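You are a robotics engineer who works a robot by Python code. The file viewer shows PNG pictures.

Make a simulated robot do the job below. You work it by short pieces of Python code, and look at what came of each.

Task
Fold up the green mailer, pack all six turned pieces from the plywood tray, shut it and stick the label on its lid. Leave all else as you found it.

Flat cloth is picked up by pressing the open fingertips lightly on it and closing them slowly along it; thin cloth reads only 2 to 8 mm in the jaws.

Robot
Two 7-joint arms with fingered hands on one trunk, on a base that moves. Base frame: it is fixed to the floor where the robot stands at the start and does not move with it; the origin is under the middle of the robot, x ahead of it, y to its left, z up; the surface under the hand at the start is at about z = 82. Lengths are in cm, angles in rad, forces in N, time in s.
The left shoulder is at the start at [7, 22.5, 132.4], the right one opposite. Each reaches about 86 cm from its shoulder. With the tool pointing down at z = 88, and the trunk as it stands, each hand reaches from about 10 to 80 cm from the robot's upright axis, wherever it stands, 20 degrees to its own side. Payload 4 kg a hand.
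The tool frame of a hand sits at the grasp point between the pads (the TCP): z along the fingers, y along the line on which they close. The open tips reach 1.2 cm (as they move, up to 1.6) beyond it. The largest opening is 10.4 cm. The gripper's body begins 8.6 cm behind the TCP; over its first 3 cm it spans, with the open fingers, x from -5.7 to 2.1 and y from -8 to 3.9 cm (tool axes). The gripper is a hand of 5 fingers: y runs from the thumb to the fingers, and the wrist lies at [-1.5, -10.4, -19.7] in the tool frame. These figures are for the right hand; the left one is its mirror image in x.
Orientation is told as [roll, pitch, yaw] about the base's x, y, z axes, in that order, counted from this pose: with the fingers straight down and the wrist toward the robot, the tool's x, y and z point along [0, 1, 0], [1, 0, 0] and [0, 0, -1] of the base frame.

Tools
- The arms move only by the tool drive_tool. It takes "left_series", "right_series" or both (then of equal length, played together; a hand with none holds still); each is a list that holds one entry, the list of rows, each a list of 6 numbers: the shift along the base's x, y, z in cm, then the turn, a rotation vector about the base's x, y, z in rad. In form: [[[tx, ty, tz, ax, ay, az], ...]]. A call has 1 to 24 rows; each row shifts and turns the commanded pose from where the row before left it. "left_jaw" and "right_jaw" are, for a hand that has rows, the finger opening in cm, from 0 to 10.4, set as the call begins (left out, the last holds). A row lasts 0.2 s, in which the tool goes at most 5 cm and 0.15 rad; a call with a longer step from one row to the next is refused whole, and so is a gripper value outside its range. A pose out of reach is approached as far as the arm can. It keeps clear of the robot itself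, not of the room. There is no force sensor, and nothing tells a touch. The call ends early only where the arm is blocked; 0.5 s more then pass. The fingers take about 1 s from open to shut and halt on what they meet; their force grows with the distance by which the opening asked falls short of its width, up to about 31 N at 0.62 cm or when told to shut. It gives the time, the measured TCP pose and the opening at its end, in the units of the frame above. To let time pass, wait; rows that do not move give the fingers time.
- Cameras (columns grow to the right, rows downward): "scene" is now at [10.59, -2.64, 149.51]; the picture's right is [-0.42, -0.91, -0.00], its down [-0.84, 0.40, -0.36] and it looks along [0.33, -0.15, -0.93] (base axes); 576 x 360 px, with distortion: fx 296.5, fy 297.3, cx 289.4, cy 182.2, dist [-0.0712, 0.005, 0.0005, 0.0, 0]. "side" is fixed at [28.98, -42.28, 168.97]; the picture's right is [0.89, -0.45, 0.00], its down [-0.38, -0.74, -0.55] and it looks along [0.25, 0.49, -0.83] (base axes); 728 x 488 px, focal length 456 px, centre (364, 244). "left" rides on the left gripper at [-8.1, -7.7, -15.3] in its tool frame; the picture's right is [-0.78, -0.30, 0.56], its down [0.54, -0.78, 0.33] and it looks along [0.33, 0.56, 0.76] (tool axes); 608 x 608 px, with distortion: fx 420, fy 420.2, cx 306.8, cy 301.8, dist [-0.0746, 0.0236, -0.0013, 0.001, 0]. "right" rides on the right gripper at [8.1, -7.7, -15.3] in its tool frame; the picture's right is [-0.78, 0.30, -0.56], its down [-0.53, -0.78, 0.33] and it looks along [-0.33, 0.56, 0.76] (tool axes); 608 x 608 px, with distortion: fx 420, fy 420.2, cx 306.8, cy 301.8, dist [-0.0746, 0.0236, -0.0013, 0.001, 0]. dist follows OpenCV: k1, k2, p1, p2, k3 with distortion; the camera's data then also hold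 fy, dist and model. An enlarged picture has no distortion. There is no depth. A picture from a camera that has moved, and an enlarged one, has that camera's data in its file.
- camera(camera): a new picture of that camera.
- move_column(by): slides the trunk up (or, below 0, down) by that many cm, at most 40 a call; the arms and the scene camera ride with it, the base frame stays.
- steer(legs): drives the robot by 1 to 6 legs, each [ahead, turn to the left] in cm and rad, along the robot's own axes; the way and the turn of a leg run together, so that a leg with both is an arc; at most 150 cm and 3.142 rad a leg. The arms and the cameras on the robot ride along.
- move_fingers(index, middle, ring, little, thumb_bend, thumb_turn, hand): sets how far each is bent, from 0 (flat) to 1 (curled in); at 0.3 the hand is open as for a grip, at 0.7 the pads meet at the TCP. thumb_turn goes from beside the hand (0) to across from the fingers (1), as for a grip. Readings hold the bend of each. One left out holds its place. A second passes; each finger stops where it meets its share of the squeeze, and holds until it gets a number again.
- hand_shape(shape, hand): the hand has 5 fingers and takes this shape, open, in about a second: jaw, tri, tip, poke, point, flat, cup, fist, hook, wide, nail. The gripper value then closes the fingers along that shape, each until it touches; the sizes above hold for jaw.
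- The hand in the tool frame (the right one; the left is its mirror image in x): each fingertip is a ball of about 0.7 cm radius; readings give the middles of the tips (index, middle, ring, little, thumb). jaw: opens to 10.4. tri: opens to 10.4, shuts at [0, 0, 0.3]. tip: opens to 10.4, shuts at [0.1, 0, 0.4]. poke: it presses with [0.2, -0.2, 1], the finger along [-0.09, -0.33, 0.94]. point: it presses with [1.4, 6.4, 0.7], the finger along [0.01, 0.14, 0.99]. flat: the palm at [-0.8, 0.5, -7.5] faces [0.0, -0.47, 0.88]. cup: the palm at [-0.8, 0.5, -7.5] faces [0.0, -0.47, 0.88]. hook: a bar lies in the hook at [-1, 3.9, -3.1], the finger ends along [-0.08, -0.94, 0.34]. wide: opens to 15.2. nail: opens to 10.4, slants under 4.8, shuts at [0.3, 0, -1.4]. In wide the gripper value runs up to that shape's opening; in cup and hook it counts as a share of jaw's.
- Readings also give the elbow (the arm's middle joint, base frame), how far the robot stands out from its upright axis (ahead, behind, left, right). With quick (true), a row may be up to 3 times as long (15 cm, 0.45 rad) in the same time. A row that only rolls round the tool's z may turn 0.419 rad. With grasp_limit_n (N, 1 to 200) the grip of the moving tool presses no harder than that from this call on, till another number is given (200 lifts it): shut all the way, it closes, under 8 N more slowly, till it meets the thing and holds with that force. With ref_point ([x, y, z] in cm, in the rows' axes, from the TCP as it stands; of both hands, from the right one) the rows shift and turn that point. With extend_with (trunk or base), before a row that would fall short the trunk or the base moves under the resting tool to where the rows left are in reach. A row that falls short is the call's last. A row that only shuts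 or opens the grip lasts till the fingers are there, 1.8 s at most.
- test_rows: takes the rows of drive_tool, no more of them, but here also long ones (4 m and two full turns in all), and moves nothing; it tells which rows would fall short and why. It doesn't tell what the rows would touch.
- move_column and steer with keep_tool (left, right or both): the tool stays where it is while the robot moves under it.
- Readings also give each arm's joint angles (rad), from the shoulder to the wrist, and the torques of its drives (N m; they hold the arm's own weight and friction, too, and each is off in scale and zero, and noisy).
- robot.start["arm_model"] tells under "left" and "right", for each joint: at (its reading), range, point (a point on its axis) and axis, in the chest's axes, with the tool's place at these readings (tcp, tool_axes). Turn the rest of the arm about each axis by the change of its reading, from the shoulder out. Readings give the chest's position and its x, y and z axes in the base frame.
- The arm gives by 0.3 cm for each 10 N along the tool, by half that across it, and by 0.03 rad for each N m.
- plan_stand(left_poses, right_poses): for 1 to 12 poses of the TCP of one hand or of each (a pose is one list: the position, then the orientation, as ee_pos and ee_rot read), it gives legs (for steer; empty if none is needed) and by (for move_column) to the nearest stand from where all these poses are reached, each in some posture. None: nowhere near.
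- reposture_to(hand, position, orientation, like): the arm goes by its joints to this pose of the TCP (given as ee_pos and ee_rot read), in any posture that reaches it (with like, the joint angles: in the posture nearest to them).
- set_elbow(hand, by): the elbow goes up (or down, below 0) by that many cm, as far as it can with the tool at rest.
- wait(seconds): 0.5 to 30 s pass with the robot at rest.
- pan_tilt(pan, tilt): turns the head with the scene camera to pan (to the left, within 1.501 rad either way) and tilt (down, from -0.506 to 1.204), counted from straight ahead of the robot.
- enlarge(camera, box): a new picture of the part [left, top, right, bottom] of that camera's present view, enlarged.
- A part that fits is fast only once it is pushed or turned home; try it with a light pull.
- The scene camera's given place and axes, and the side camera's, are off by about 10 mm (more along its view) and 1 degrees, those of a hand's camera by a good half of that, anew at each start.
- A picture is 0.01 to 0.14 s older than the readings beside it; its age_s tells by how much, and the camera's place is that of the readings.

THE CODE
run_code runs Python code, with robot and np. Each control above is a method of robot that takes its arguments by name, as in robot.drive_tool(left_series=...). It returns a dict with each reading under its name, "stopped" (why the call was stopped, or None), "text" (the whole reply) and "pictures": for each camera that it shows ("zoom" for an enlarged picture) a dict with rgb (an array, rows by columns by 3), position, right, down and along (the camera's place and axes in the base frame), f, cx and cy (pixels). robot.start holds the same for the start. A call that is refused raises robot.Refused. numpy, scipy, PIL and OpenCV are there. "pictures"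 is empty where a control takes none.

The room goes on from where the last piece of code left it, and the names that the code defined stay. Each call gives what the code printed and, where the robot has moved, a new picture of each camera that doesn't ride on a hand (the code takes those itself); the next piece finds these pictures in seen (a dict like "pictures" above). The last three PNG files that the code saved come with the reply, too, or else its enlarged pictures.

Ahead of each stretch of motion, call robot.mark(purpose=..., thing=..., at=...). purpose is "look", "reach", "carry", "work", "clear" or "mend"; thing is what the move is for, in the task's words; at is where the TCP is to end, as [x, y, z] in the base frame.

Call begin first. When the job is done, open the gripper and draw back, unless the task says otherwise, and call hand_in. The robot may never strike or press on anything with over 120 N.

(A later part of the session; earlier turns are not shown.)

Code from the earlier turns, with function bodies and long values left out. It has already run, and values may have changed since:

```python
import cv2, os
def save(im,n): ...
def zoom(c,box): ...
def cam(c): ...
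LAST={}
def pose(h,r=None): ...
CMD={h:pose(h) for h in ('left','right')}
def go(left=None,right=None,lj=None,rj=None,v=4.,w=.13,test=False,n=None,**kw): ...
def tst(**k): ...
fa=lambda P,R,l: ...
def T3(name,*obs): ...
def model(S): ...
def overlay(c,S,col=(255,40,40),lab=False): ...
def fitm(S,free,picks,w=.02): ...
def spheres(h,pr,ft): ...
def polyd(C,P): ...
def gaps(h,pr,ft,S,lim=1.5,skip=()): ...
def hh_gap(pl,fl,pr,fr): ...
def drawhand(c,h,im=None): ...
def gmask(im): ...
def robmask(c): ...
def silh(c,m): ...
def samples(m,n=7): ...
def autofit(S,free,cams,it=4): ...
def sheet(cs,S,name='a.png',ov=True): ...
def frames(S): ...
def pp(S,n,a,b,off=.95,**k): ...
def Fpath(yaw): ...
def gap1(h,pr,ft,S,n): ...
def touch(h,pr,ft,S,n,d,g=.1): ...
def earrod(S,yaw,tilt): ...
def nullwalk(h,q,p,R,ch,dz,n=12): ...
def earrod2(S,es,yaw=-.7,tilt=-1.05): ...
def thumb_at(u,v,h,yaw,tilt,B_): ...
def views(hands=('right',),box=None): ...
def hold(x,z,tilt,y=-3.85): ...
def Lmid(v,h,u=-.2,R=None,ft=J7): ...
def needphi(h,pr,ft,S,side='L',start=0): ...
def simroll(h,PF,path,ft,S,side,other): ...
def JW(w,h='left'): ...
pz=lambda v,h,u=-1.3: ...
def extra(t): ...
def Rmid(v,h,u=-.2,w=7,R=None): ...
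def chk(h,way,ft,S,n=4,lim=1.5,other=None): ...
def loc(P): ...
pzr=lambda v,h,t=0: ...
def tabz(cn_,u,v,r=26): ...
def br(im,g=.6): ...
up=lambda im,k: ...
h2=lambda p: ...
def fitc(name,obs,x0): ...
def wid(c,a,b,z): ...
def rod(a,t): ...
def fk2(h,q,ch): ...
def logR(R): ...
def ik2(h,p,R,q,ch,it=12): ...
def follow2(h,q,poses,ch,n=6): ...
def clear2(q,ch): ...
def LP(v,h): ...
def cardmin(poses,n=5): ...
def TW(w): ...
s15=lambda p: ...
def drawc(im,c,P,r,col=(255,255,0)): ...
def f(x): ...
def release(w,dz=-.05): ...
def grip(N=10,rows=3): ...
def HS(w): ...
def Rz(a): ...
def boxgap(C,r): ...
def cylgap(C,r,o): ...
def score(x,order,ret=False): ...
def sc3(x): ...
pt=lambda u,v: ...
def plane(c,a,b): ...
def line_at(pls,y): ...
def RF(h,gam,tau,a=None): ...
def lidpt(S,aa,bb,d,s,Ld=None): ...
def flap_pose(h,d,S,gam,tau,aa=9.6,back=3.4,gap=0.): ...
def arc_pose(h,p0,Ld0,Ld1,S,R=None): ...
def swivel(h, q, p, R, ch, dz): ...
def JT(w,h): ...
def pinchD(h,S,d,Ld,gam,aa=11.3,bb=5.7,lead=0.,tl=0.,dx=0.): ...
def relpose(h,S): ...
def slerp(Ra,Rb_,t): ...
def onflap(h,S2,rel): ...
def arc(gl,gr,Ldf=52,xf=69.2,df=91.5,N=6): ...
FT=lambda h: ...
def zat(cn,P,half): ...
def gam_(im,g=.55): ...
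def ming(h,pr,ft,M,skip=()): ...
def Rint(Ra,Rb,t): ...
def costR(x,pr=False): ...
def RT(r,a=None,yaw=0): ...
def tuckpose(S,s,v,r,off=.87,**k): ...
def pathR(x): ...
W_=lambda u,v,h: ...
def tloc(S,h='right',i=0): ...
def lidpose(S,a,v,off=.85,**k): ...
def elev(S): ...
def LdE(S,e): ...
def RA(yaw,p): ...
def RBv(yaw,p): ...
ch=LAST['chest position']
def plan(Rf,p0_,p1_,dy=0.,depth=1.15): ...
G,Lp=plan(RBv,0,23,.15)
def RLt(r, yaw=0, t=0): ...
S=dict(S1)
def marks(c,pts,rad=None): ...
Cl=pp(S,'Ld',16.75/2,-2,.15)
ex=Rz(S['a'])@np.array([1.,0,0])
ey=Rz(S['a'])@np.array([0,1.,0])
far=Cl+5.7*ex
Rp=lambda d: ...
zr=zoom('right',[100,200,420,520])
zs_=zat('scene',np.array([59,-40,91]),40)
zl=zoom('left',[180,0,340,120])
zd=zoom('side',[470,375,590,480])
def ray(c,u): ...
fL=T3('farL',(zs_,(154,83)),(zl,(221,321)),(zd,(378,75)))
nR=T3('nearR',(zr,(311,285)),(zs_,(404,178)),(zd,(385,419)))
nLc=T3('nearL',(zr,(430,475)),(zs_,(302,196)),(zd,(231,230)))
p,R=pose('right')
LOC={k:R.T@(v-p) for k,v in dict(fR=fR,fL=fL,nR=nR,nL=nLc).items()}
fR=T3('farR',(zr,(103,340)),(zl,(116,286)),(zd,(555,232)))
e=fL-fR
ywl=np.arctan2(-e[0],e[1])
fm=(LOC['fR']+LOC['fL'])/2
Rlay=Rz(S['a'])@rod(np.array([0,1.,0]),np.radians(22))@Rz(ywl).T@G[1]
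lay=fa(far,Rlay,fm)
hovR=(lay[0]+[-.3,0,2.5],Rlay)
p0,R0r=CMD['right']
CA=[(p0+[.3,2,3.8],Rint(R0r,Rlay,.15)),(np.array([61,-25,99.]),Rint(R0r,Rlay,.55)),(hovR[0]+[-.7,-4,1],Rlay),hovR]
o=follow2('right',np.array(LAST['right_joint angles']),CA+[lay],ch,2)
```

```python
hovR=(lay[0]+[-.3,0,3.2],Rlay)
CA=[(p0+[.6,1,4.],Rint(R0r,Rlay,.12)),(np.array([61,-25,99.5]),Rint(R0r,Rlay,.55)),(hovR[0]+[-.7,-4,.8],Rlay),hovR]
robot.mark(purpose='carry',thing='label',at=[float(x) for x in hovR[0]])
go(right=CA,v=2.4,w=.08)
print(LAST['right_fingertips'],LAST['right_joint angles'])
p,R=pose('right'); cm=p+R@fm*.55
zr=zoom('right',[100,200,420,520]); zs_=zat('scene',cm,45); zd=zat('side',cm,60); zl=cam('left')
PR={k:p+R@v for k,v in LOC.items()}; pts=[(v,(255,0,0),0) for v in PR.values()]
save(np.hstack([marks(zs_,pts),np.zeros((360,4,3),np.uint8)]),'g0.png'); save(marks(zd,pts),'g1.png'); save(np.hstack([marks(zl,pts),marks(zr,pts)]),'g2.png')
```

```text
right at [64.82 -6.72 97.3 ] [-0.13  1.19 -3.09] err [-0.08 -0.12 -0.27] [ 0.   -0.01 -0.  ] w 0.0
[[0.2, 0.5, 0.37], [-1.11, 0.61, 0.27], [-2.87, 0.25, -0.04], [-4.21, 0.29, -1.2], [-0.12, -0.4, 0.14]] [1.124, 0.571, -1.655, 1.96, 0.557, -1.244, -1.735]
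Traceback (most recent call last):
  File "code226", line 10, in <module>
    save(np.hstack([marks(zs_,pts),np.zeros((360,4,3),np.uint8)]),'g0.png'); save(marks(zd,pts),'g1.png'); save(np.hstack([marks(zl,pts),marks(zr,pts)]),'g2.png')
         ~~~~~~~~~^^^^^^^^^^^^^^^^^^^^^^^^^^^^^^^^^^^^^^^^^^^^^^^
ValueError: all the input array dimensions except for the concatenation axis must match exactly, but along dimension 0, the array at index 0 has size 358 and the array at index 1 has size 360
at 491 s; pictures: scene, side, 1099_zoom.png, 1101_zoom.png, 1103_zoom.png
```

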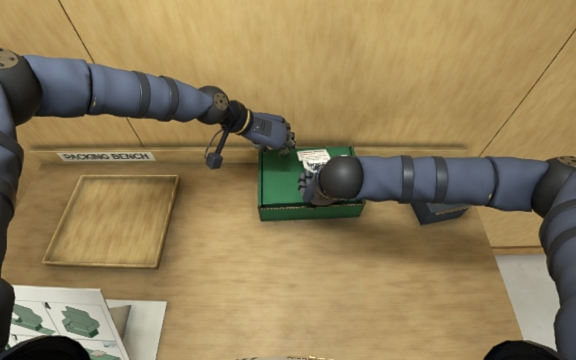

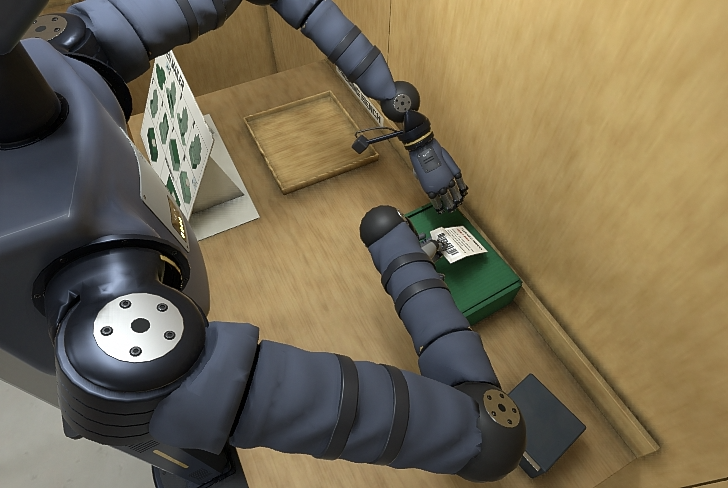

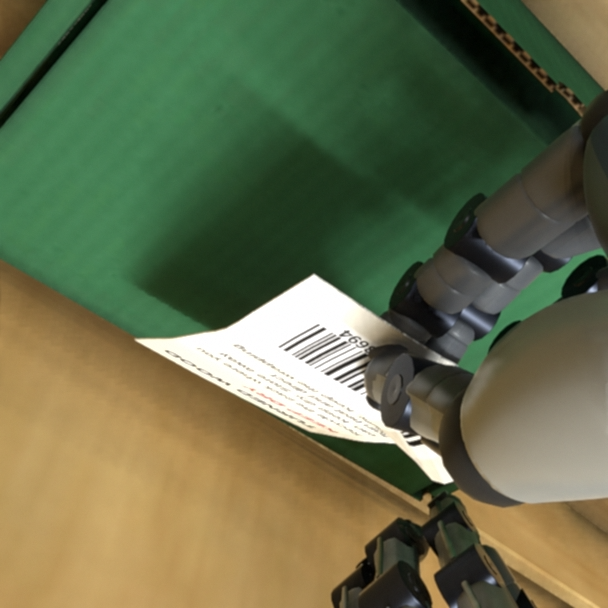

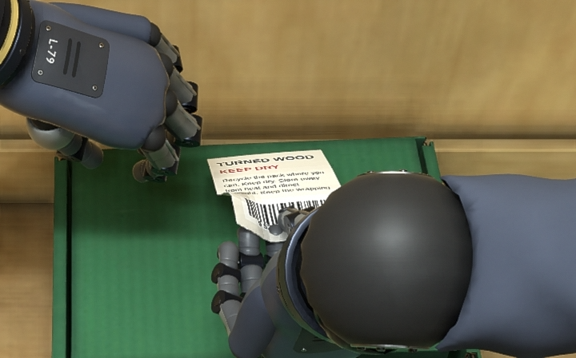

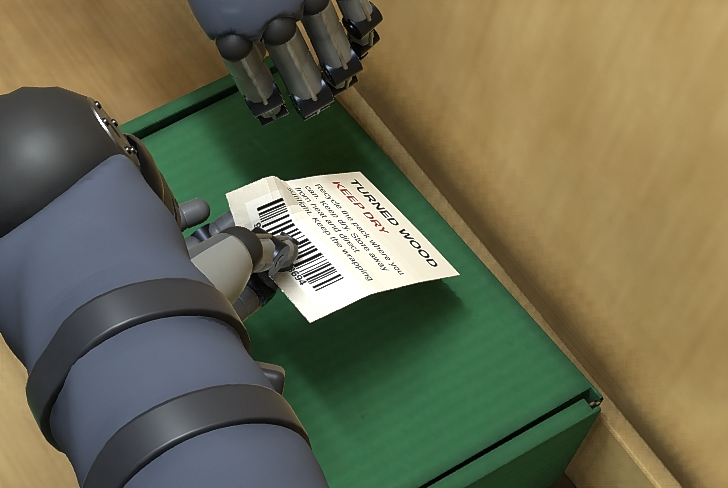

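```python
fR=T3('farR',(zr,(134,340)),(zs_,(321,150)),(zd,(459,276)))
fL=T3('farL',(zs_,(207,159)),(zd,(359,172)))
nR=T3('nearR',(zr,(314,274)),(zd,(311,322)))
e=fL-fR; print('yaw',np.arctan2(-e[0],e[1]),'len',np.linalg.norm(e),'target far',far, 'mid',(fL+fR)/2)
zl=zoom('left',[150,80,450,380]); save(gam_(marks(zl,[(v,(255,0,0),0) for v in (fR,fL,nR)]),.75),'g2.png')
```

```text
farR [74.6  -9.37 92.83] [0.25 0.1  0.16]
farL [73.71 -1.69 92.84] [0.01 0.01]
nearR [ 64.58 -10.21  97.  ] [0.17 0.17]
yaw 0.1156133758213906 len 7.725884373085336 target far [74.98 -6.41 90.11] mid [74.15 -5.53 92.84]
at 491 s; pictures: g2.png
```

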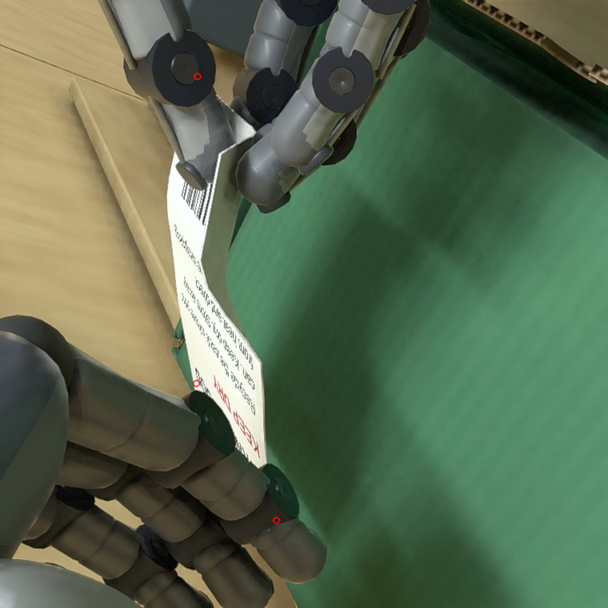

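```python
p,R=pose('right'); pc,Rc=CMD['right']; midp=(fL+fR)/2
Q=Rz(S['a']-np.arctan2(-e[0],e[1]))
tgt=np.array([far[0],far[1],89.85])
lay=(tgt+Q@(pc-midp),Q@Rc); act=(tgt+Q@(p-midp),Q@R)
print(lay[0],gaps('right',act,FT('right'),S,lim=3))
FT2=FT('left'); RK=RLt(22,-.2,.08)
tk=fa(far-2.1*ex-1.6*ey+np.array([0,0,.1+.7]),RK,FT2[0]); C,rr,nm=spheres('left',tk,FT2)
print(tk[0],(tk[0]+FT2@RK.T).round(2),'wall',(80.2-C[:,0]-rr).min(),hh_gap(tk,FT2,act,FT('right')))
above=(tk[0]+[0,0,2.8],RK); print(hh_gap(above,FT2,act,FT('right')),hh_gap(above,FT2,(p,R),FT('right')))
```

```text
[65.69 -7.02 94.58] {'F': ('f1', 2.4), 'Ld': ('f1', 0.9), 'T': ('f1', 1.6)}
[73.7  -6.44 91.38] [[72.99 -8.14 90.91]
 [74.6  -8.31 91.53]
 [75.97 -8.53 92.54]
 [76.93 -8.79 94.24]
 [74.1  -4.65 90.9 ]] wall 2.5650620867032385 ('palm', 'tip4', 3.1)
('f0', 'th', 4.2) ('palm', 'tip4', 3.7)
at 491 s; pictures: none, as the robot has not moved
```

```python
robot.mark(purpose='carry',thing='label',at=[float(x) for x in lay[0]])
pl0,Rl0=CMD['left']
go(right=[lay],left=[(np.array([73.,-2.5,95.6]),RK),above],v=1.6,n=8)
robot.mark(purpose='work',thing='label (press its far end onto the lid)',at=[float(x) for x in tk[0]])
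go(left=[(tk[0]+[0,0,-.3],RK)],v=.7)
p,R=pose('left'); print((p+FT('left')@R.T).round(2))
cm=Cl.copy(); zr=zoom('right',[60,180,420,540]); zs_=zat('scene',cm,45); zd=zat('side',cm,60); zl=zoom('left',[130,130,470,470])
tg=[(Cl+a*5.7*ex+b*3.8*ey,(255,0,0),0) for a in(-1,1) for b in(-1,1)]
save(marks(zs_,tg),'g0.png'); save(marks(zd,tg),'g1.png'); save(gam_(np.hstack([marks(zl,tg),marks(zr,tg)]),.75),'g2.png')
```

```text
left at [73.78 -6.4  94.32] [ 0.39 -0.07 -1.73] err [0.08 0.04 0.14] [-0. -0.  0.] w 1.95
right at [65.74 -7.08 94.38] [-0.14  1.19  3.14] err [ 0.05 -0.06 -0.2 ] [ 0.01 -0.01 -0.  ] w 0.05
left at [73.57 -6.5  91.36] [ 0.39 -0.08 -1.73] err [-0.13 -0.06  0.28] [-0. -0.  0.] w 1.97
[[72.87 -8.2  90.89]
 [74.48 -8.36 91.52]
 [75.84 -8.58 92.54]
 [76.8  -8.83 94.24]
 [74.05 -4.82 90.92]]
at 495 s; pictures: scene, side, g0.png, g1.png, g2.png
```

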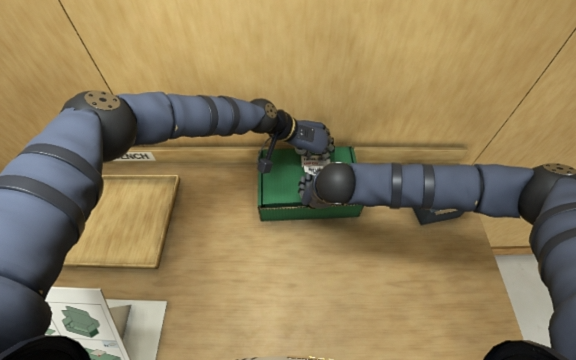

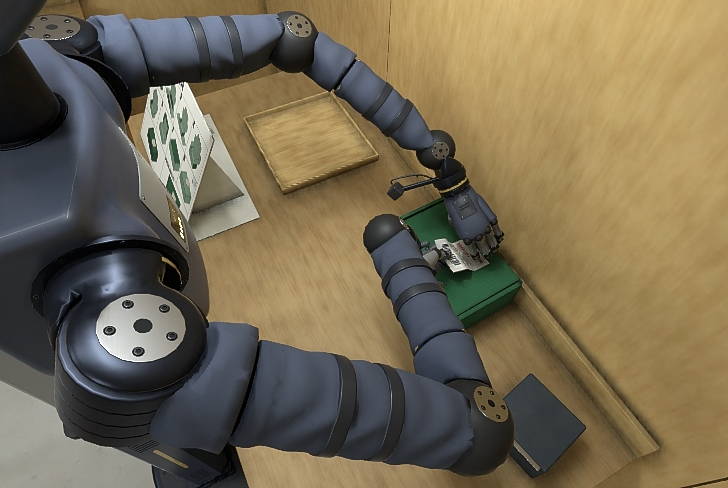

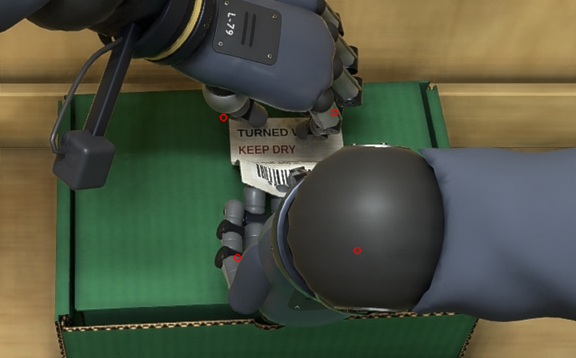

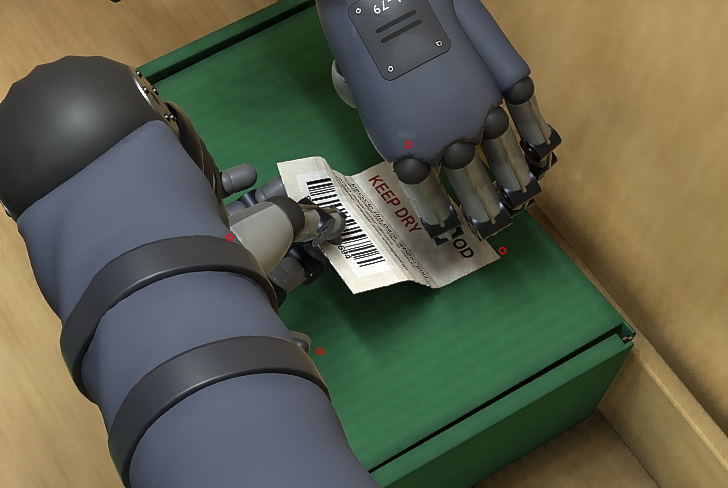

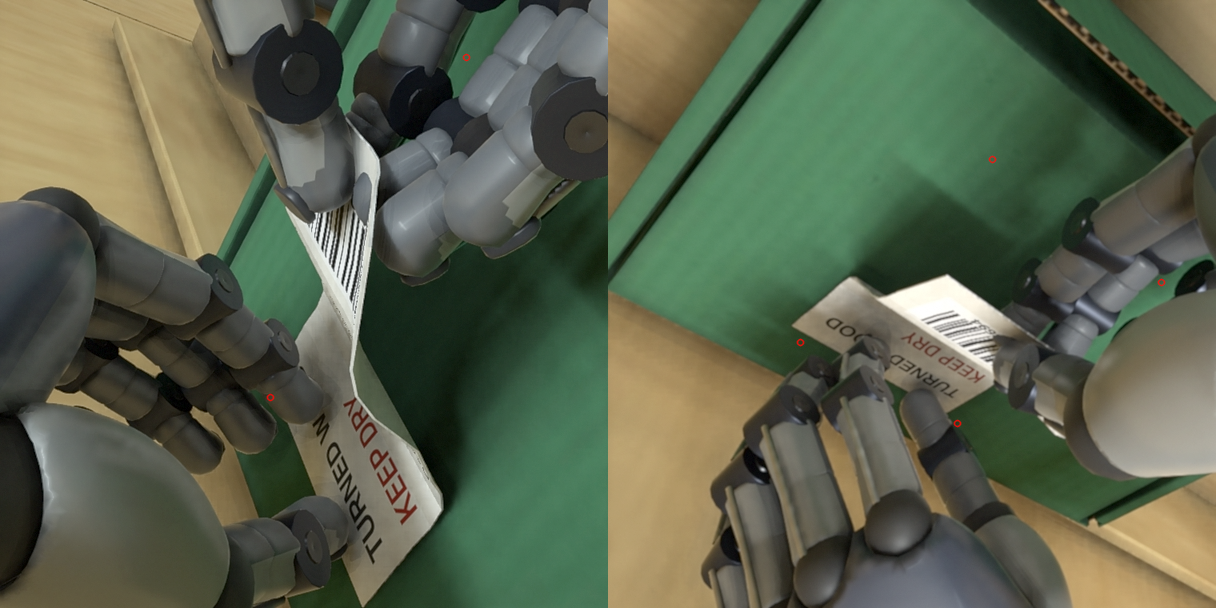

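```python
pc,Rc=CMD['right']
RO=[(pc-ex*2.0+[0,0,.3],Rc),(pc-ex*6.5+[0,-1,1.2],Rc)]
chk('right',RO,JT(1.6,'right'),S,n=2,lim=1.2)
robot.mark(purpose='clear',thing='label',at=[float(x) for x in RO[-1][0]])
go(right=[(pc+[-.1,0,.25],Rc)],rj=1.6,n=3,grasp_limit_n=200)
print(LAST['right_fingertips'])
if LAST['right_width']>.9:
    go(right=RO,v=1.1)
zr=zoom('right',[60,120,460,520]); zs_=zat('scene',cm,45); zd=zat('side',cm,60); zl=zoom('left',[130,130,470,470])
save(marks(zs_,tg),'g0.png'); save(marks(zd,tg),'g1.png'); save(gam_(np.hstack([marks(zl,tg),marks(zr,tg)]),.75),'g2.png')
```

```text
[64.7 -7.1 94.7] {'Ld': ('f1', 0.8), 'T': ('f1', 0.9)} 
[63.7 -7.2 94.9] {'Ld': ('f1', 1.1), 'T': ('f1', 1.1)} 
right at [65.59 -7.14 94.58] [-0.14  1.19  3.14] err [ 0.   -0.12 -0.25] [ 0.   -0.01 -0.  ] w 1.51
[[0.65, 1.41, 0.43], [-1.06, 1.59, 0.34], [-2.79, 1.54, -0.06], [-4.19, 1.76, -1.17], [0.05, -1.59, 0.34]]
right at [59.07 -8.53 95.55] [-0.14  1.19  3.14] err [-0.13 -0.08 -0.23] [ 0.   -0.01 -0.  ] w 1.44
at 499 s; pictures: scene, side, g0.png, g1.png, g2.png
```

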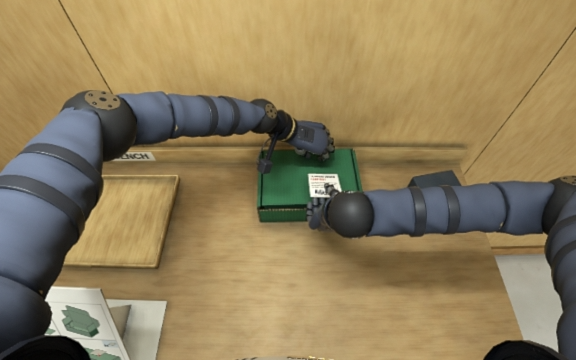

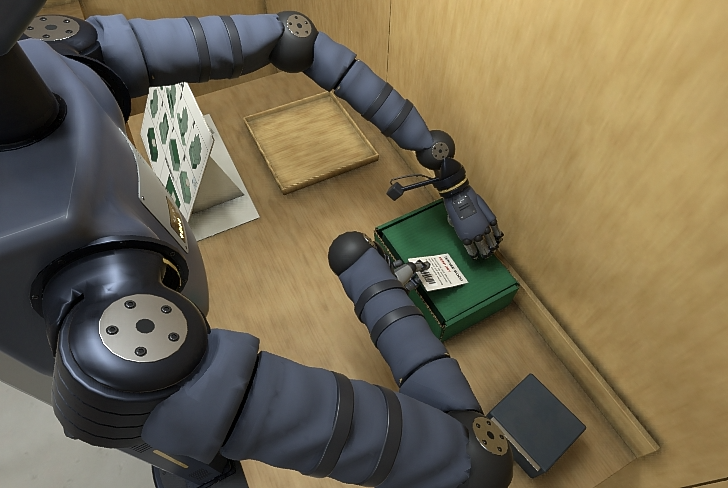

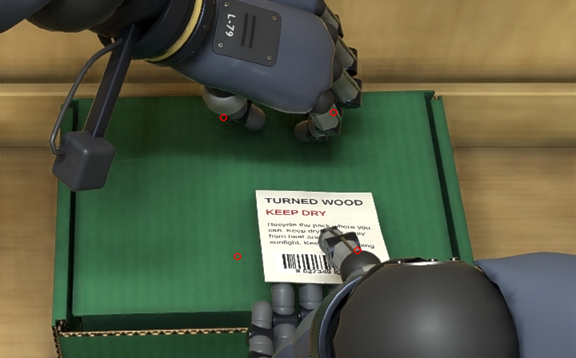

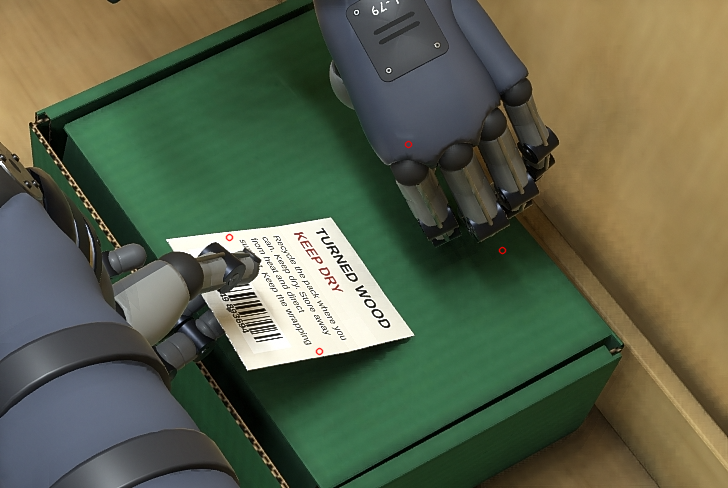

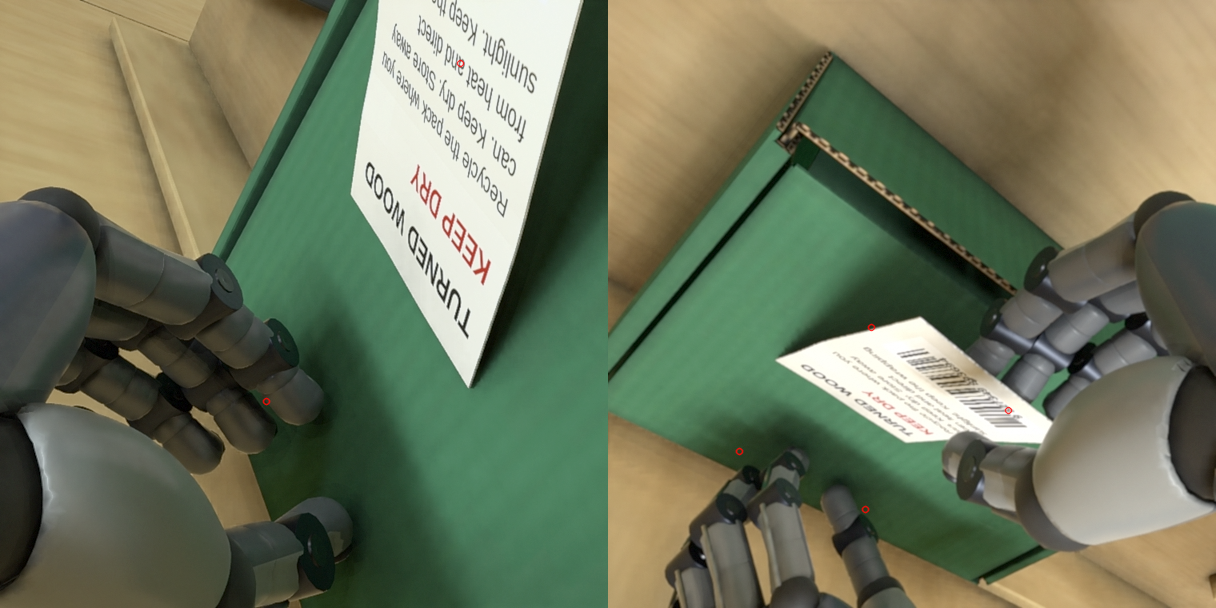

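```python
V=views(('left','right')); S1=autofit(S,['x','y','a','K','F'],V)
fR=T3('farR',(zr,(777-608,357)),(zs_,(372,192)),(zd,(413,336)),(zl,(351,193)))
fL=T3('farL',(zs_,(255,191)),(zd,(331,218)),(zl,(472,387)),(zr,(910-608,442)))
nR=T3('nearR',(zr,(920-608,317)),(zd,(248,369)))
nLc=T3('nearL',(zs_,(264,283)),(zd,(166,239)))
p,R=pose('right'); TP=p+FT('right')@R.T; print(TP.round(2))
e1=((fR+fL)-(nR+nLc))/2; Ln=np.linalg.norm(e1); e1/=Ln; e2=(fL-fR)+(nLc-nR); e2-=e1*(e2@e1); e2/=np.linalg.norm(e2); e3=np.cross(e1,e2); print(Ln,e1,e2)
print('tips in label frame',((TP-(nR+nLc)/2)@np.c_[e1,e2,e3]).round(2))
save(gam_(cam('left')['rgb'],.75),'g0.png'); save(gam_(zoom('right',[240,290,380,430])['rgb'],.75),'g1.png'); save(zat('side',TP[1],22)['rgb'],'g2.png')
```

```text
{'x': 67.58, 'y': -4.96, 'a': 0.03, 'K': 85.5, 'F': 87.7} n 161 med 0.12
farR [ 68.58 -12.35  89.84] [0.17 0.02 0.16 0.06]
farL [68.63 -4.67 89.95] [0.05 0.06 0.03 0.05]
nearR [ 58.42 -12.3   94.84] [0.14 0.14]
nearL [58.4  -4.62 95.13] [0.07 0.07]
[[59.03 -9.12 94.05]
 [58.83 -7.42 94.12]
 [58.1  -5.77 94.28]
 [56.82 -4.53 94.55]
 [59.98 -8.53 96.9 ]]
11.394442038462868 [ 0.89 -0.   -0.45] [0.01 1.   0.02]
tips in label frame [[ 0.97 -0.66 -0.55]
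 [ 0.75  1.03 -0.62]
 [ 0.02  2.67 -0.84]
 [-1.25  3.89 -1.19]
 [ 0.54 -0.01  2.41]]
at 499 s; pictures: g0.png, g1.png, g2.png
```

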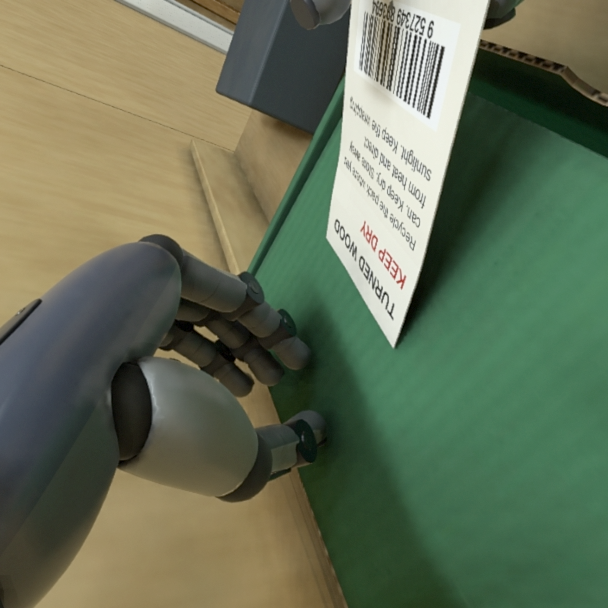

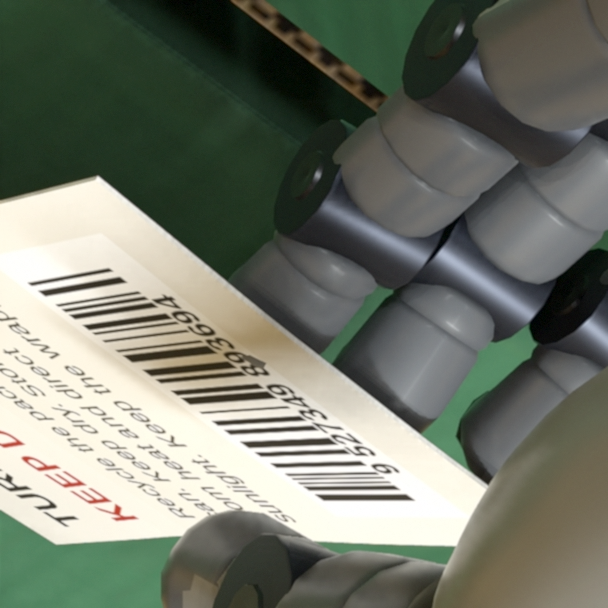

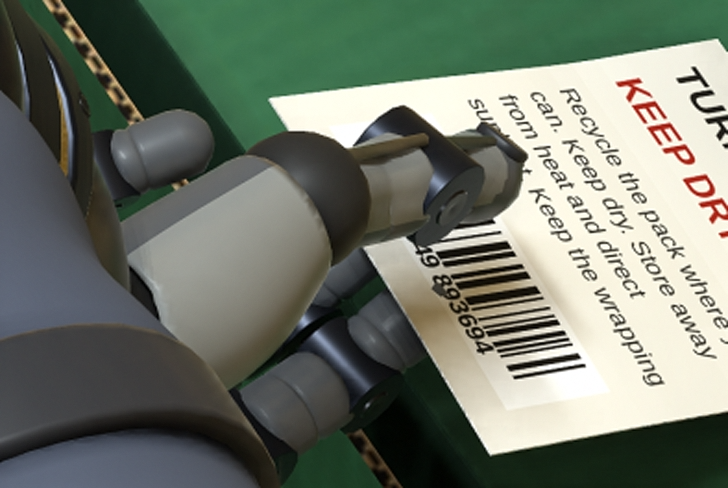

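```python
S1=autofit({**S1,'F':85.5},['x','y','a'],V); sheet(V,S1,name='e.png')
S=dict(S1); S['Ld']=LdE(S,-1.5); S['z']=-.08
Cl=pp(S,'Ld',16.75/2,-2,.15); ex=Rz(S['a'])@np.array([1.,0,0]); ey=Rz(S['a'])@np.array([0,1.,0]); far=Cl+5.7*ex; print(Cl,pp(S,'Ld',3,-2,.15),pp(S,'Ld',14,-2,.15))
pc,Rc=CMD['right']; yl=np.arctan2(e1[1],e1[0]); print('label yaw',yl,'hand pitch',np.degrees(np.arcsin(-Rc[2,2])))
FS=np.array([[0.65,0.5,0.4],[-1.11,0.61,0.3],[-2.87,0.25,-0.04],[-4.21,0.29,-1.2],[-0.1,-0.45,0.2]])
for dp in (0,6,12,16):
    Rr=rod(ey,np.radians(dp))@Rz(S['a']-yl)@Rc
    for hgt in (4.2,3.5,3.,2.5,2.1):
        # pinch 10.4 cm along the label from the far edge; the part beyond 3.8 cm from that edge rises straight to it
        P=far-ex*(3.8+np.sqrt(6.55**2-hgt**2))+[0,0,hgt]; pr=fa(P,Rr,np.array([0,0,.3])); g=gaps('right',pr,FS,S,lim=3)
        o=[]
        for r_,d_ in ((22,2.2),(15,3.),(10,3.4)):
            RK_=RLt(r_,-.2,.05); t_=fa(far-d_*ex-1.6*ey+[0,0,.8],RK_,FT2[0]); C,rr,nm=spheres('left',t_,FT2); o.append((hh_gap(t_,FT2,pr,FS)[2],round(float((80.2-C[:,0]-rr).min()),1)))
        print(dp,hgt,min(v[1] for v in g.values()) if g else None,o)
```

```text
{'x': 67.59, 'y': -4.96, 'a': 0.032} n 159 med 0.12
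[68.5  -6.93 89.93] [73.87 -6.76 90.07] [62.88 -7.11 89.78]
label yaw -0.005231828364260744 hand pitch 21.827941575463324
0 4.2 1.1 [(2.6, 3.5), (2.7, 4.0), (3.0, 3.6)]
0 3.5 0.4 [(3.3, 3.5), (3.5, 4.0), (3.7, 3.6)]
0 3.0 -0.1 [(3.8, 3.5), (3.9, 4.0), (4.1, 3.6)]
0 2.5 -0.6 [(4.2, 3.5), (4.3, 4.0), (4.5, 3.6)]
0 2.1 -1.0 [(4.5, 3.5), (4.6, 4.0), (4.7, 3.6)]
6 4.2 1.4 [(2.4, 3.5), (2.5, 4.0), (2.7, 3.6)]
6 3.5 0.8 [(3.1, 3.5), (3.2, 4.0), (3.4, 3.6)]
6 3.0 0.3 [(3.5, 3.5), (3.6, 4.0), (3.9, 3.6)]
6 2.5 -0.2 [(3.9, 3.5), (4.0, 4.0), (4.2, 3.6)]
6 2.1 -0.6 [(4.2, 3.5), (4.3, 4.0), (4.4, 3.6)]
12 4.2 1.8 [(2.1, 3.5), (2.2, 4.0), (2.4, 3.6)]
12 3.5 1.1 [(2.8, 3.5), (2.9, 4.0), (3.1, 3.6)]
12 3.0 0.7 [(3.2, 3.5), (3.3, 4.0), (3.6, 3.6)]
12 2.5 0.2 [(3.6, 3.5), (3.7, 4.0), (3.9, 3.6)]
12 2.1 -0.2 [(3.9, 3.5), (4.0, 4.0), (4.2, 3.6)]
16 4.2 2.1 [(1.9, 3.5), (2.0, 4.0), (2.2, 3.6)]
16 3.5 1.4 [(2.6, 3.5), (2.7, 4.0), (2.9, 3.6)]
16 3.0 0.9 [(3.0, 3.5), (3.1, 4.0), (3.4, 3.6)]
16 2.5 0.4 [(3.4, 3.5), (3.6, 4.0), (3.7, 3.6)]
16 2.1 0.0 [(3.7, 3.5), (3.8, 4.0), (4.0, 3.6)]
at 499 s; pictures: e.png, h_e.png
```

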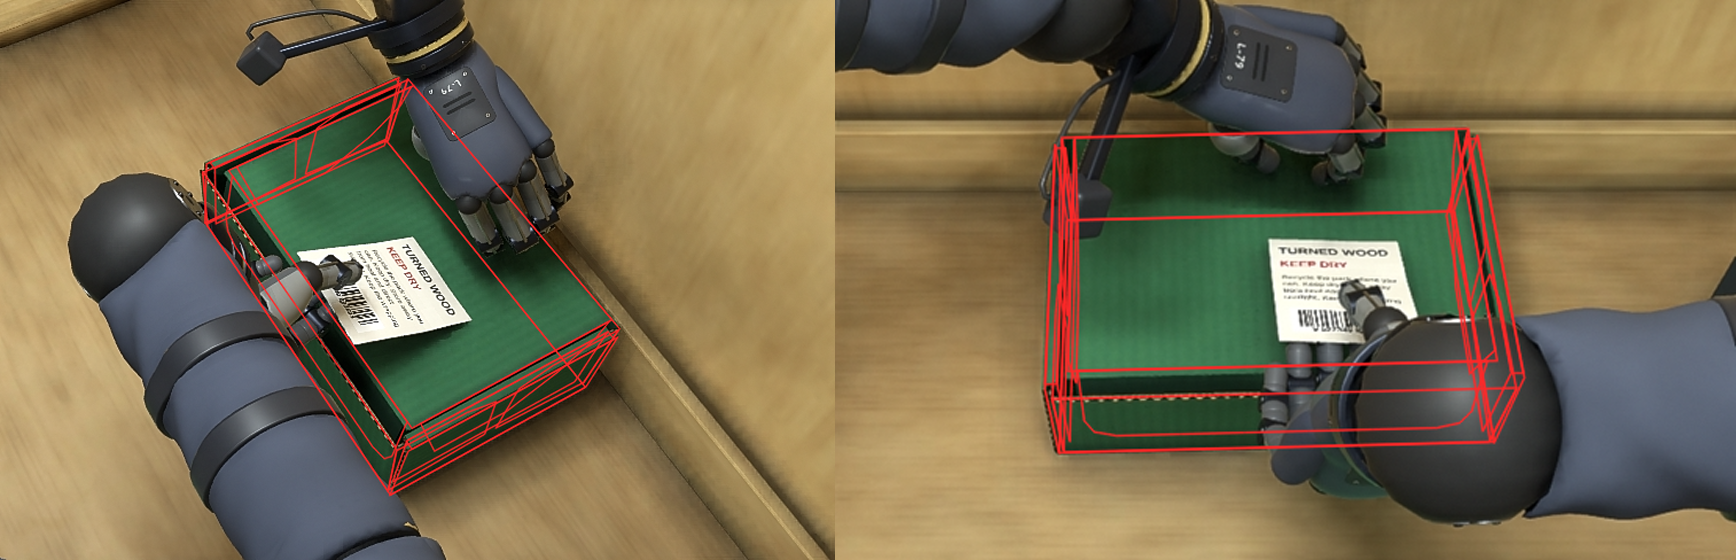

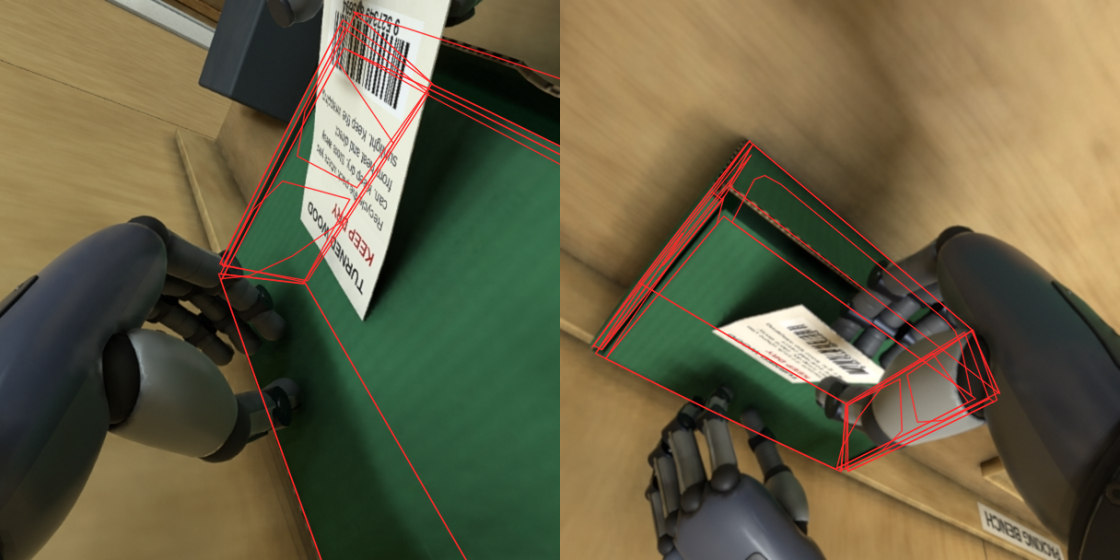

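```python
pl0,Rl0=CMD['left']; RK=RLt(15,-.2,.055)
tk=fa(far-2.5*ex-1.65*ey+np.array([0,0,.8]),RK,FT2[0]); print((tk[0]+FT2@RK.T).round(2)); above=(tk[0]+[.8,0,3.8],RK)
pc,Rc=CMD['right']
robot.mark(purpose='mend',thing='label (pinch it again and take it back to its place)',at=[float(x) for x in pc+[5.6,1.6,1.4]])
go(left=[above],right=[(pc+[.05,0,-.35],Rc)],rj=0,n=5,grasp_limit_n=8)
print(LAST['right_fingertips'],LAST['right_width'])
if LAST['right_width']<.3:
    Q=Rz(S['a']-yl); midp=(fL+fR)/2; tgt=np.array([far[0],far[1],midp[2]+1.6])
    hv=(tgt+Q@(pc-midp),Q@Rc); print(hh_gap(above,FT2,hv,FT('right')))
    go(right=[(pc+[1.2,.3,1.4],Rc),hv],v=1.4)
p,R=pose('right'); cm=Cl.copy(); zr=zoom('right',[100,200,420,520]); zs_=zat('scene',cm,45); zd=zat('side',cm,60); zl=zoom('left',[130,130,470,470])
tg=[(Cl+a*5.7*ex+b*3.8*ey,(255,0,0),0) for a in(-1,1) for b in(-1,1)]
save(marks(zs_,tg),'g0.png'); save(marks(zd,tg),'g1.png'); save(gam_(np.hstack([marks(zl,tg),marks(zr,tg)]),.75),'g2.png')
```

```text
[[71.75 -8.48 90.73]
 [73.41 -8.71 91.14]
 [74.88 -9.01 91.98]
 [76.03 -9.36 93.54]
 [72.95 -5.01 90.72]]
left at [73.36 -6.83 95.05] [ 0.27 -0.06 -1.75] err [ 0.01 -0.01  0.07] [-0.   -0.01  0.  ] w 2.08
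right at [59.15 -8.65 95.27] [-0.14  1.19  3.14] err [-0.1  -0.2  -0.16] [ 0.   -0.01 -0.  ] w 0.26
[[0.64, 1.26, 0.29], [-1.13, 0.58, 0.22], [-2.78, 0.63, -0.02], [-4.22, 0.85, -1.19], [0.09, -0.27, 0.25]] 0.26
('palm', 'tip4', 4.6)
right at [64.75 -6.96 97.21] [-0.14  1.19 -3.1 ] err [-0.04  0.07 -0.17] [ 0.01 -0.01 -0.  ] w 0.27
at 503 s; pictures: scene, side, g0.png, g1.png, g2.png
```

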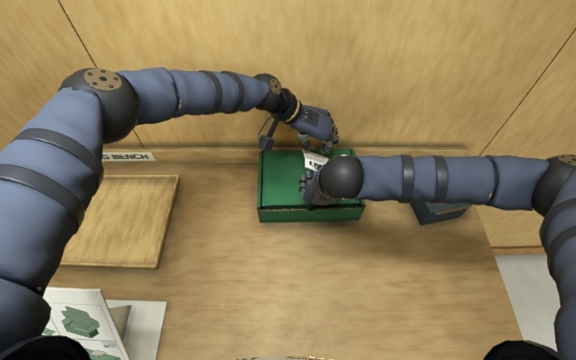

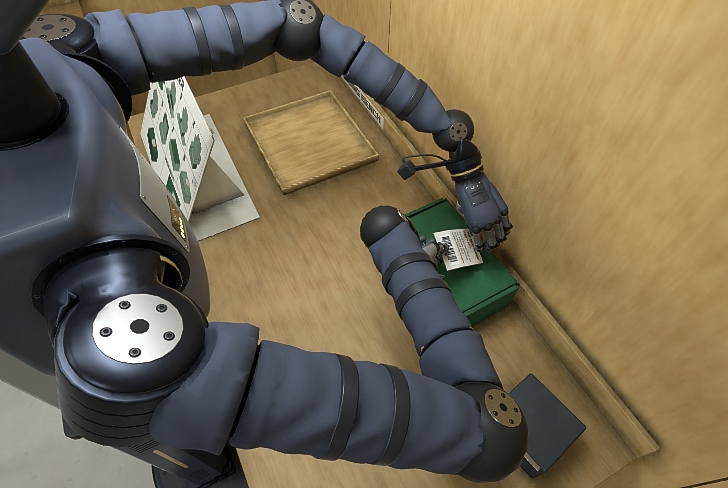

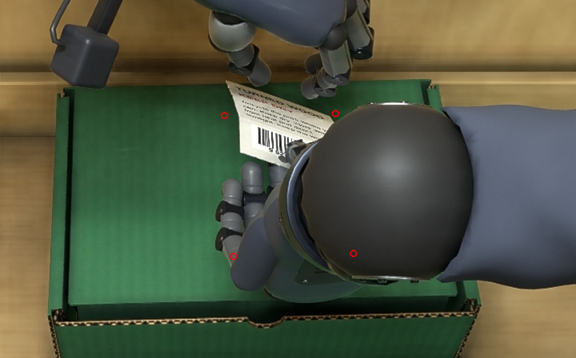

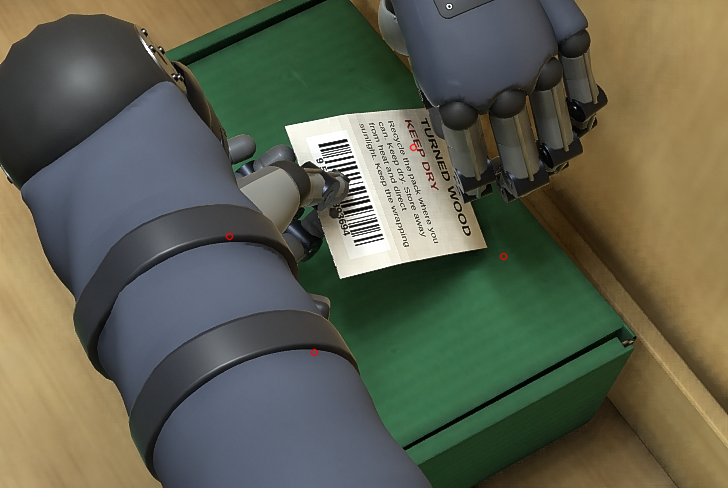

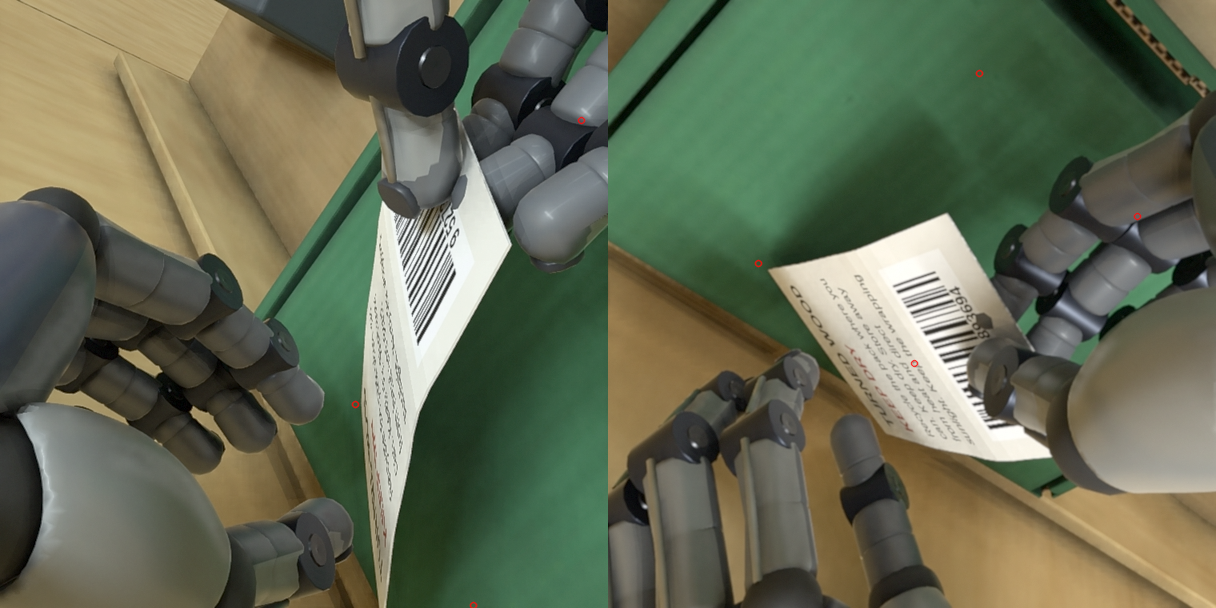

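```python
fR=T3('farR',(zr,(768-608,268)),(zd,(487,248)))
fL=T3('farL',(zs_,(226,80)),(zr,(883-608,433)))
nR=T3('nearR',(zr,(948-608,213)),(zd,(339,278)))
nLc=T3('nearL',(zs_,(241,153)),(zd,(285,125)),(zl,(512,244)))
print(np.linalg.norm(fR-fL),np.linalg.norm(nR-nLc),np.linalg.norm(fR-nR),np.linalg.norm(fL-nLc),LAST['right_fingertips'],far)
zl2=cam('left'); save(gam_(marks(zl2,[(v,(255,0,0),0) for v in (fR,fL,nR,nLc)]),.75),'g0.png')
```

```text
farR [ 73.25 -10.44  91.02] [0.17 0.17]
farL [75.04 -3.06 92.71] [0.17 0.17]
nearR [ 63.65 -10.63  95.71] [0.19 0.19]
nearL [64.64 -3.45 98.23] [0.15 0.11 0.06]
7.77992435804305 7.666701068162531 10.681111852382017 11.782432269114588 [[0.64, 1.26, 0.29], [-1.14, 0.53, 0.39], [-2.78, 0.63, -0.02], [-4.22, 0.85, -1.19], [0.09, -0.27, 0.25]] [74.2  -6.75 89.93]
at 503 s; pictures: g0.png
```

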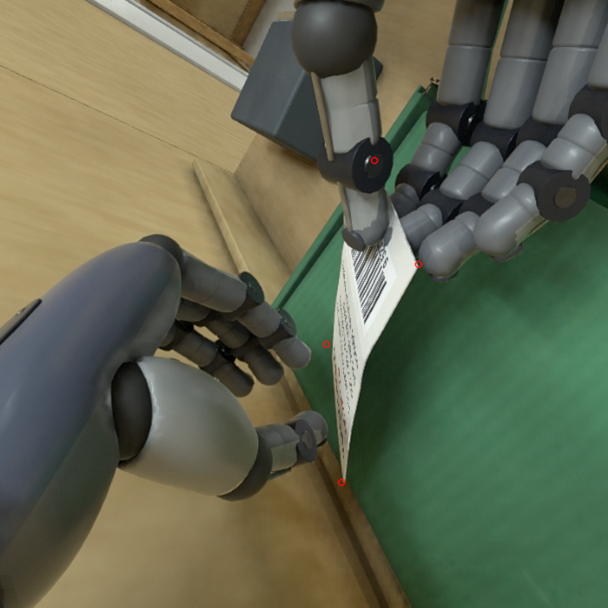

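```python
p,R=pose('right'); pc,Rc=CMD['right']; FTr=FT('right')
nm_=(nR+nLc)/2; fm_=(fR+fL)/2; e1=fm_-nm_; e1/=np.linalg.norm(e1); e2=(fL-fR)+(nLc-nR); e2-=e1*(e2@e1); e2/=np.linalg.norm(e2); RLn=np.c_[e1,e2,np.cross(e1,e2)]
print('slope',np.degrees(np.arcsin(-e1[2])),'roll',np.degrees(np.arcsin(e2[2]/np.hypot(e1[0],e1[1]))))
pin=(p+R@FTr[0]+p+R@FTr[4])/2; pin_l=R.T@(pin-p); d_pin=(fm_-pin)@e1; lat_pin=(pin-fm_)@e2; print('pinch from far edge',d_pin,'lateral',lat_pin)
def RLab(sl): return Rz(S['a'])@rod(np.array([0,1.,0]),np.radians(sl))
def handfor(sl): return RLab(sl)@RLn.T@R
fm_l=R.T@(fm_-p)
touchP=fa(far+[0,0,.1],handfor(28),fm_l); print('touch',touchP[0],gaps('right',touchP,FTr,S,lim=3))
for sl in (32,37,42):
    for hgt in (4.2,3.8,3.4,3.):
        P=far-ex*(3.8+np.sqrt((d_pin-3.9)**2-hgt**2))+ey*lat_pin+[0,0,hgt]; pr=fa(P,handfor(sl),pin_l)
        print(sl,hgt,pr[0].round(1),gaps('right',pr,FTr,S,lim=2),hh_gap(tk,FT2,pr,FTr))
```

```text
slope 27.046657391982777 roll 19.791735715534376
pinch from far edge 10.434403752364249 lateral -0.23851792654336834
touch [64.86 -6.83 95.48] {'F': ('f3', 2.7), 'Ld': ('f2', 2.2), 'T': ('f2', 2.3)}
32 4.2 [65.2 -6.8 94.6] {'Ld': ('f2', 1.6), 'T': ('f2', 1.8)} ('palm', 'tip4', 2.9)
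32 3.8 [64.9 -6.8 94.2] {'F': ('f3', 1.8), 'Ld': ('f2', 1.2), 'T': ('f2', 1.3)} ('palm', 'th', 3.3)
32 3.4 [64.7 -6.8 93.8] {'F': ('f3', 1.4), 'Ld': ('f2', 0.8), 'T': ('f2', 0.9)} ('palm', 'th', 3.6)
32 3.0 [64.5 -6.8 93.4] {'F': ('f3', 1.0), 'Ld': ('f2', 0.4), 'T': ('f2', 0.4)} ('palm', 'th', 4.0)
37 4.2 [65.3 -6.8 94.6] {'Ld': ('f2', 1.9)} ('palm', 'th', 2.6)
37 3.8 [65.  -6.8 94.2] {'Ld': ('f2', 1.5), 'T': ('f2', 1.6)} ('palm', 'th', 3.0)
37 3.4 [64.7 -6.8 93.8] {'F': ('f2', 1.9), 'Ld': ('f2', 1.2), 'T': ('f2', 1.2)} ('palm', 'th', 3.4)
37 3.0 [64.5 -6.8 93.4] {'F': ('f2', 1.4), 'Ld': ('f2', 0.8), 'T': ('f2', 0.8)} ('palm', 'th', 3.7)
42 4.2 [65.3 -6.8 94.6] {} ('palm', 'th', 2.4)
42 3.8 [65.  -6.8 94.2] {'Ld': ('f1', 1.9), 'T': ('f2', 2.0)} ('palm', 'th', 2.8)
42 3.4 [64.8 -6.8 93.8] {'Ld': ('f1', 1.5), 'T': ('f2', 1.6)} ('palm', 'th', 3.1)
42 3.0 [64.5 -6.8 93.4] {'F': ('f2', 1.6), 'Ld': ('f1', 1.1), 'T': ('f2', 1.2)} ('palm', 'th', 3.5)
at 503 s; pictures: none, as the robot has not moved
```

```python
def handfor(sl): return RLab(sl)@rod(np.array([1.,0,0]),np.radians(3))@RLn.T@R
up_=np.array([0,0,.15])   # the arm sags this much below its aim
h1=fa(far+[0,0,1.1]+up_,handfor(27.5),fm_l); h2_=fa(far+[0,0,.1]+up_,handfor(28),fm_l)
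hgt=3.2; P=far-ex*(3.8+np.sqrt((d_pin-3.9)**2-hgt**2))+ey*lat_pin+[0,0,hgt]+up_; lay=fa(P,handfor(37),pin_l)
print(gaps('right',(lay[0]-up_,lay[1]),FTr,S,lim=2)); tst(right=[h1,h2_,lay])
robot.mark(purpose='carry',thing='label',at=[float(x) for x in lay[0]])
go(right=[h1,h2_,lay],v=.7,w=.06)
zr=zoom('right',[100,200,420,520]); zs_=zat('scene',cm,45); zd=zat('side',cm,60); zl=zoom('left',[130,130,470,470])
save(marks(zs_,tg),'g0.png'); save(marks(zd,tg),'g1.png'); save(gam_(np.hstack([marks(zl,tg),marks(zr,tg)]),.75),'g2.png')
```

```text
{'F': ('f2', 1.7), 'Ld': ('f1', 1.0), 'T': ('f2', 1.1)}
['every row is in reach']
right at [64.57 -6.77 93.79] [ 0.27  0.96 -2.59] err [-0.05  0.08  0.02] [ 0.01 -0.   -0.01] w 0.25
at 506 s; pictures: scene, side, g0.png, g1.png, g2.png
```

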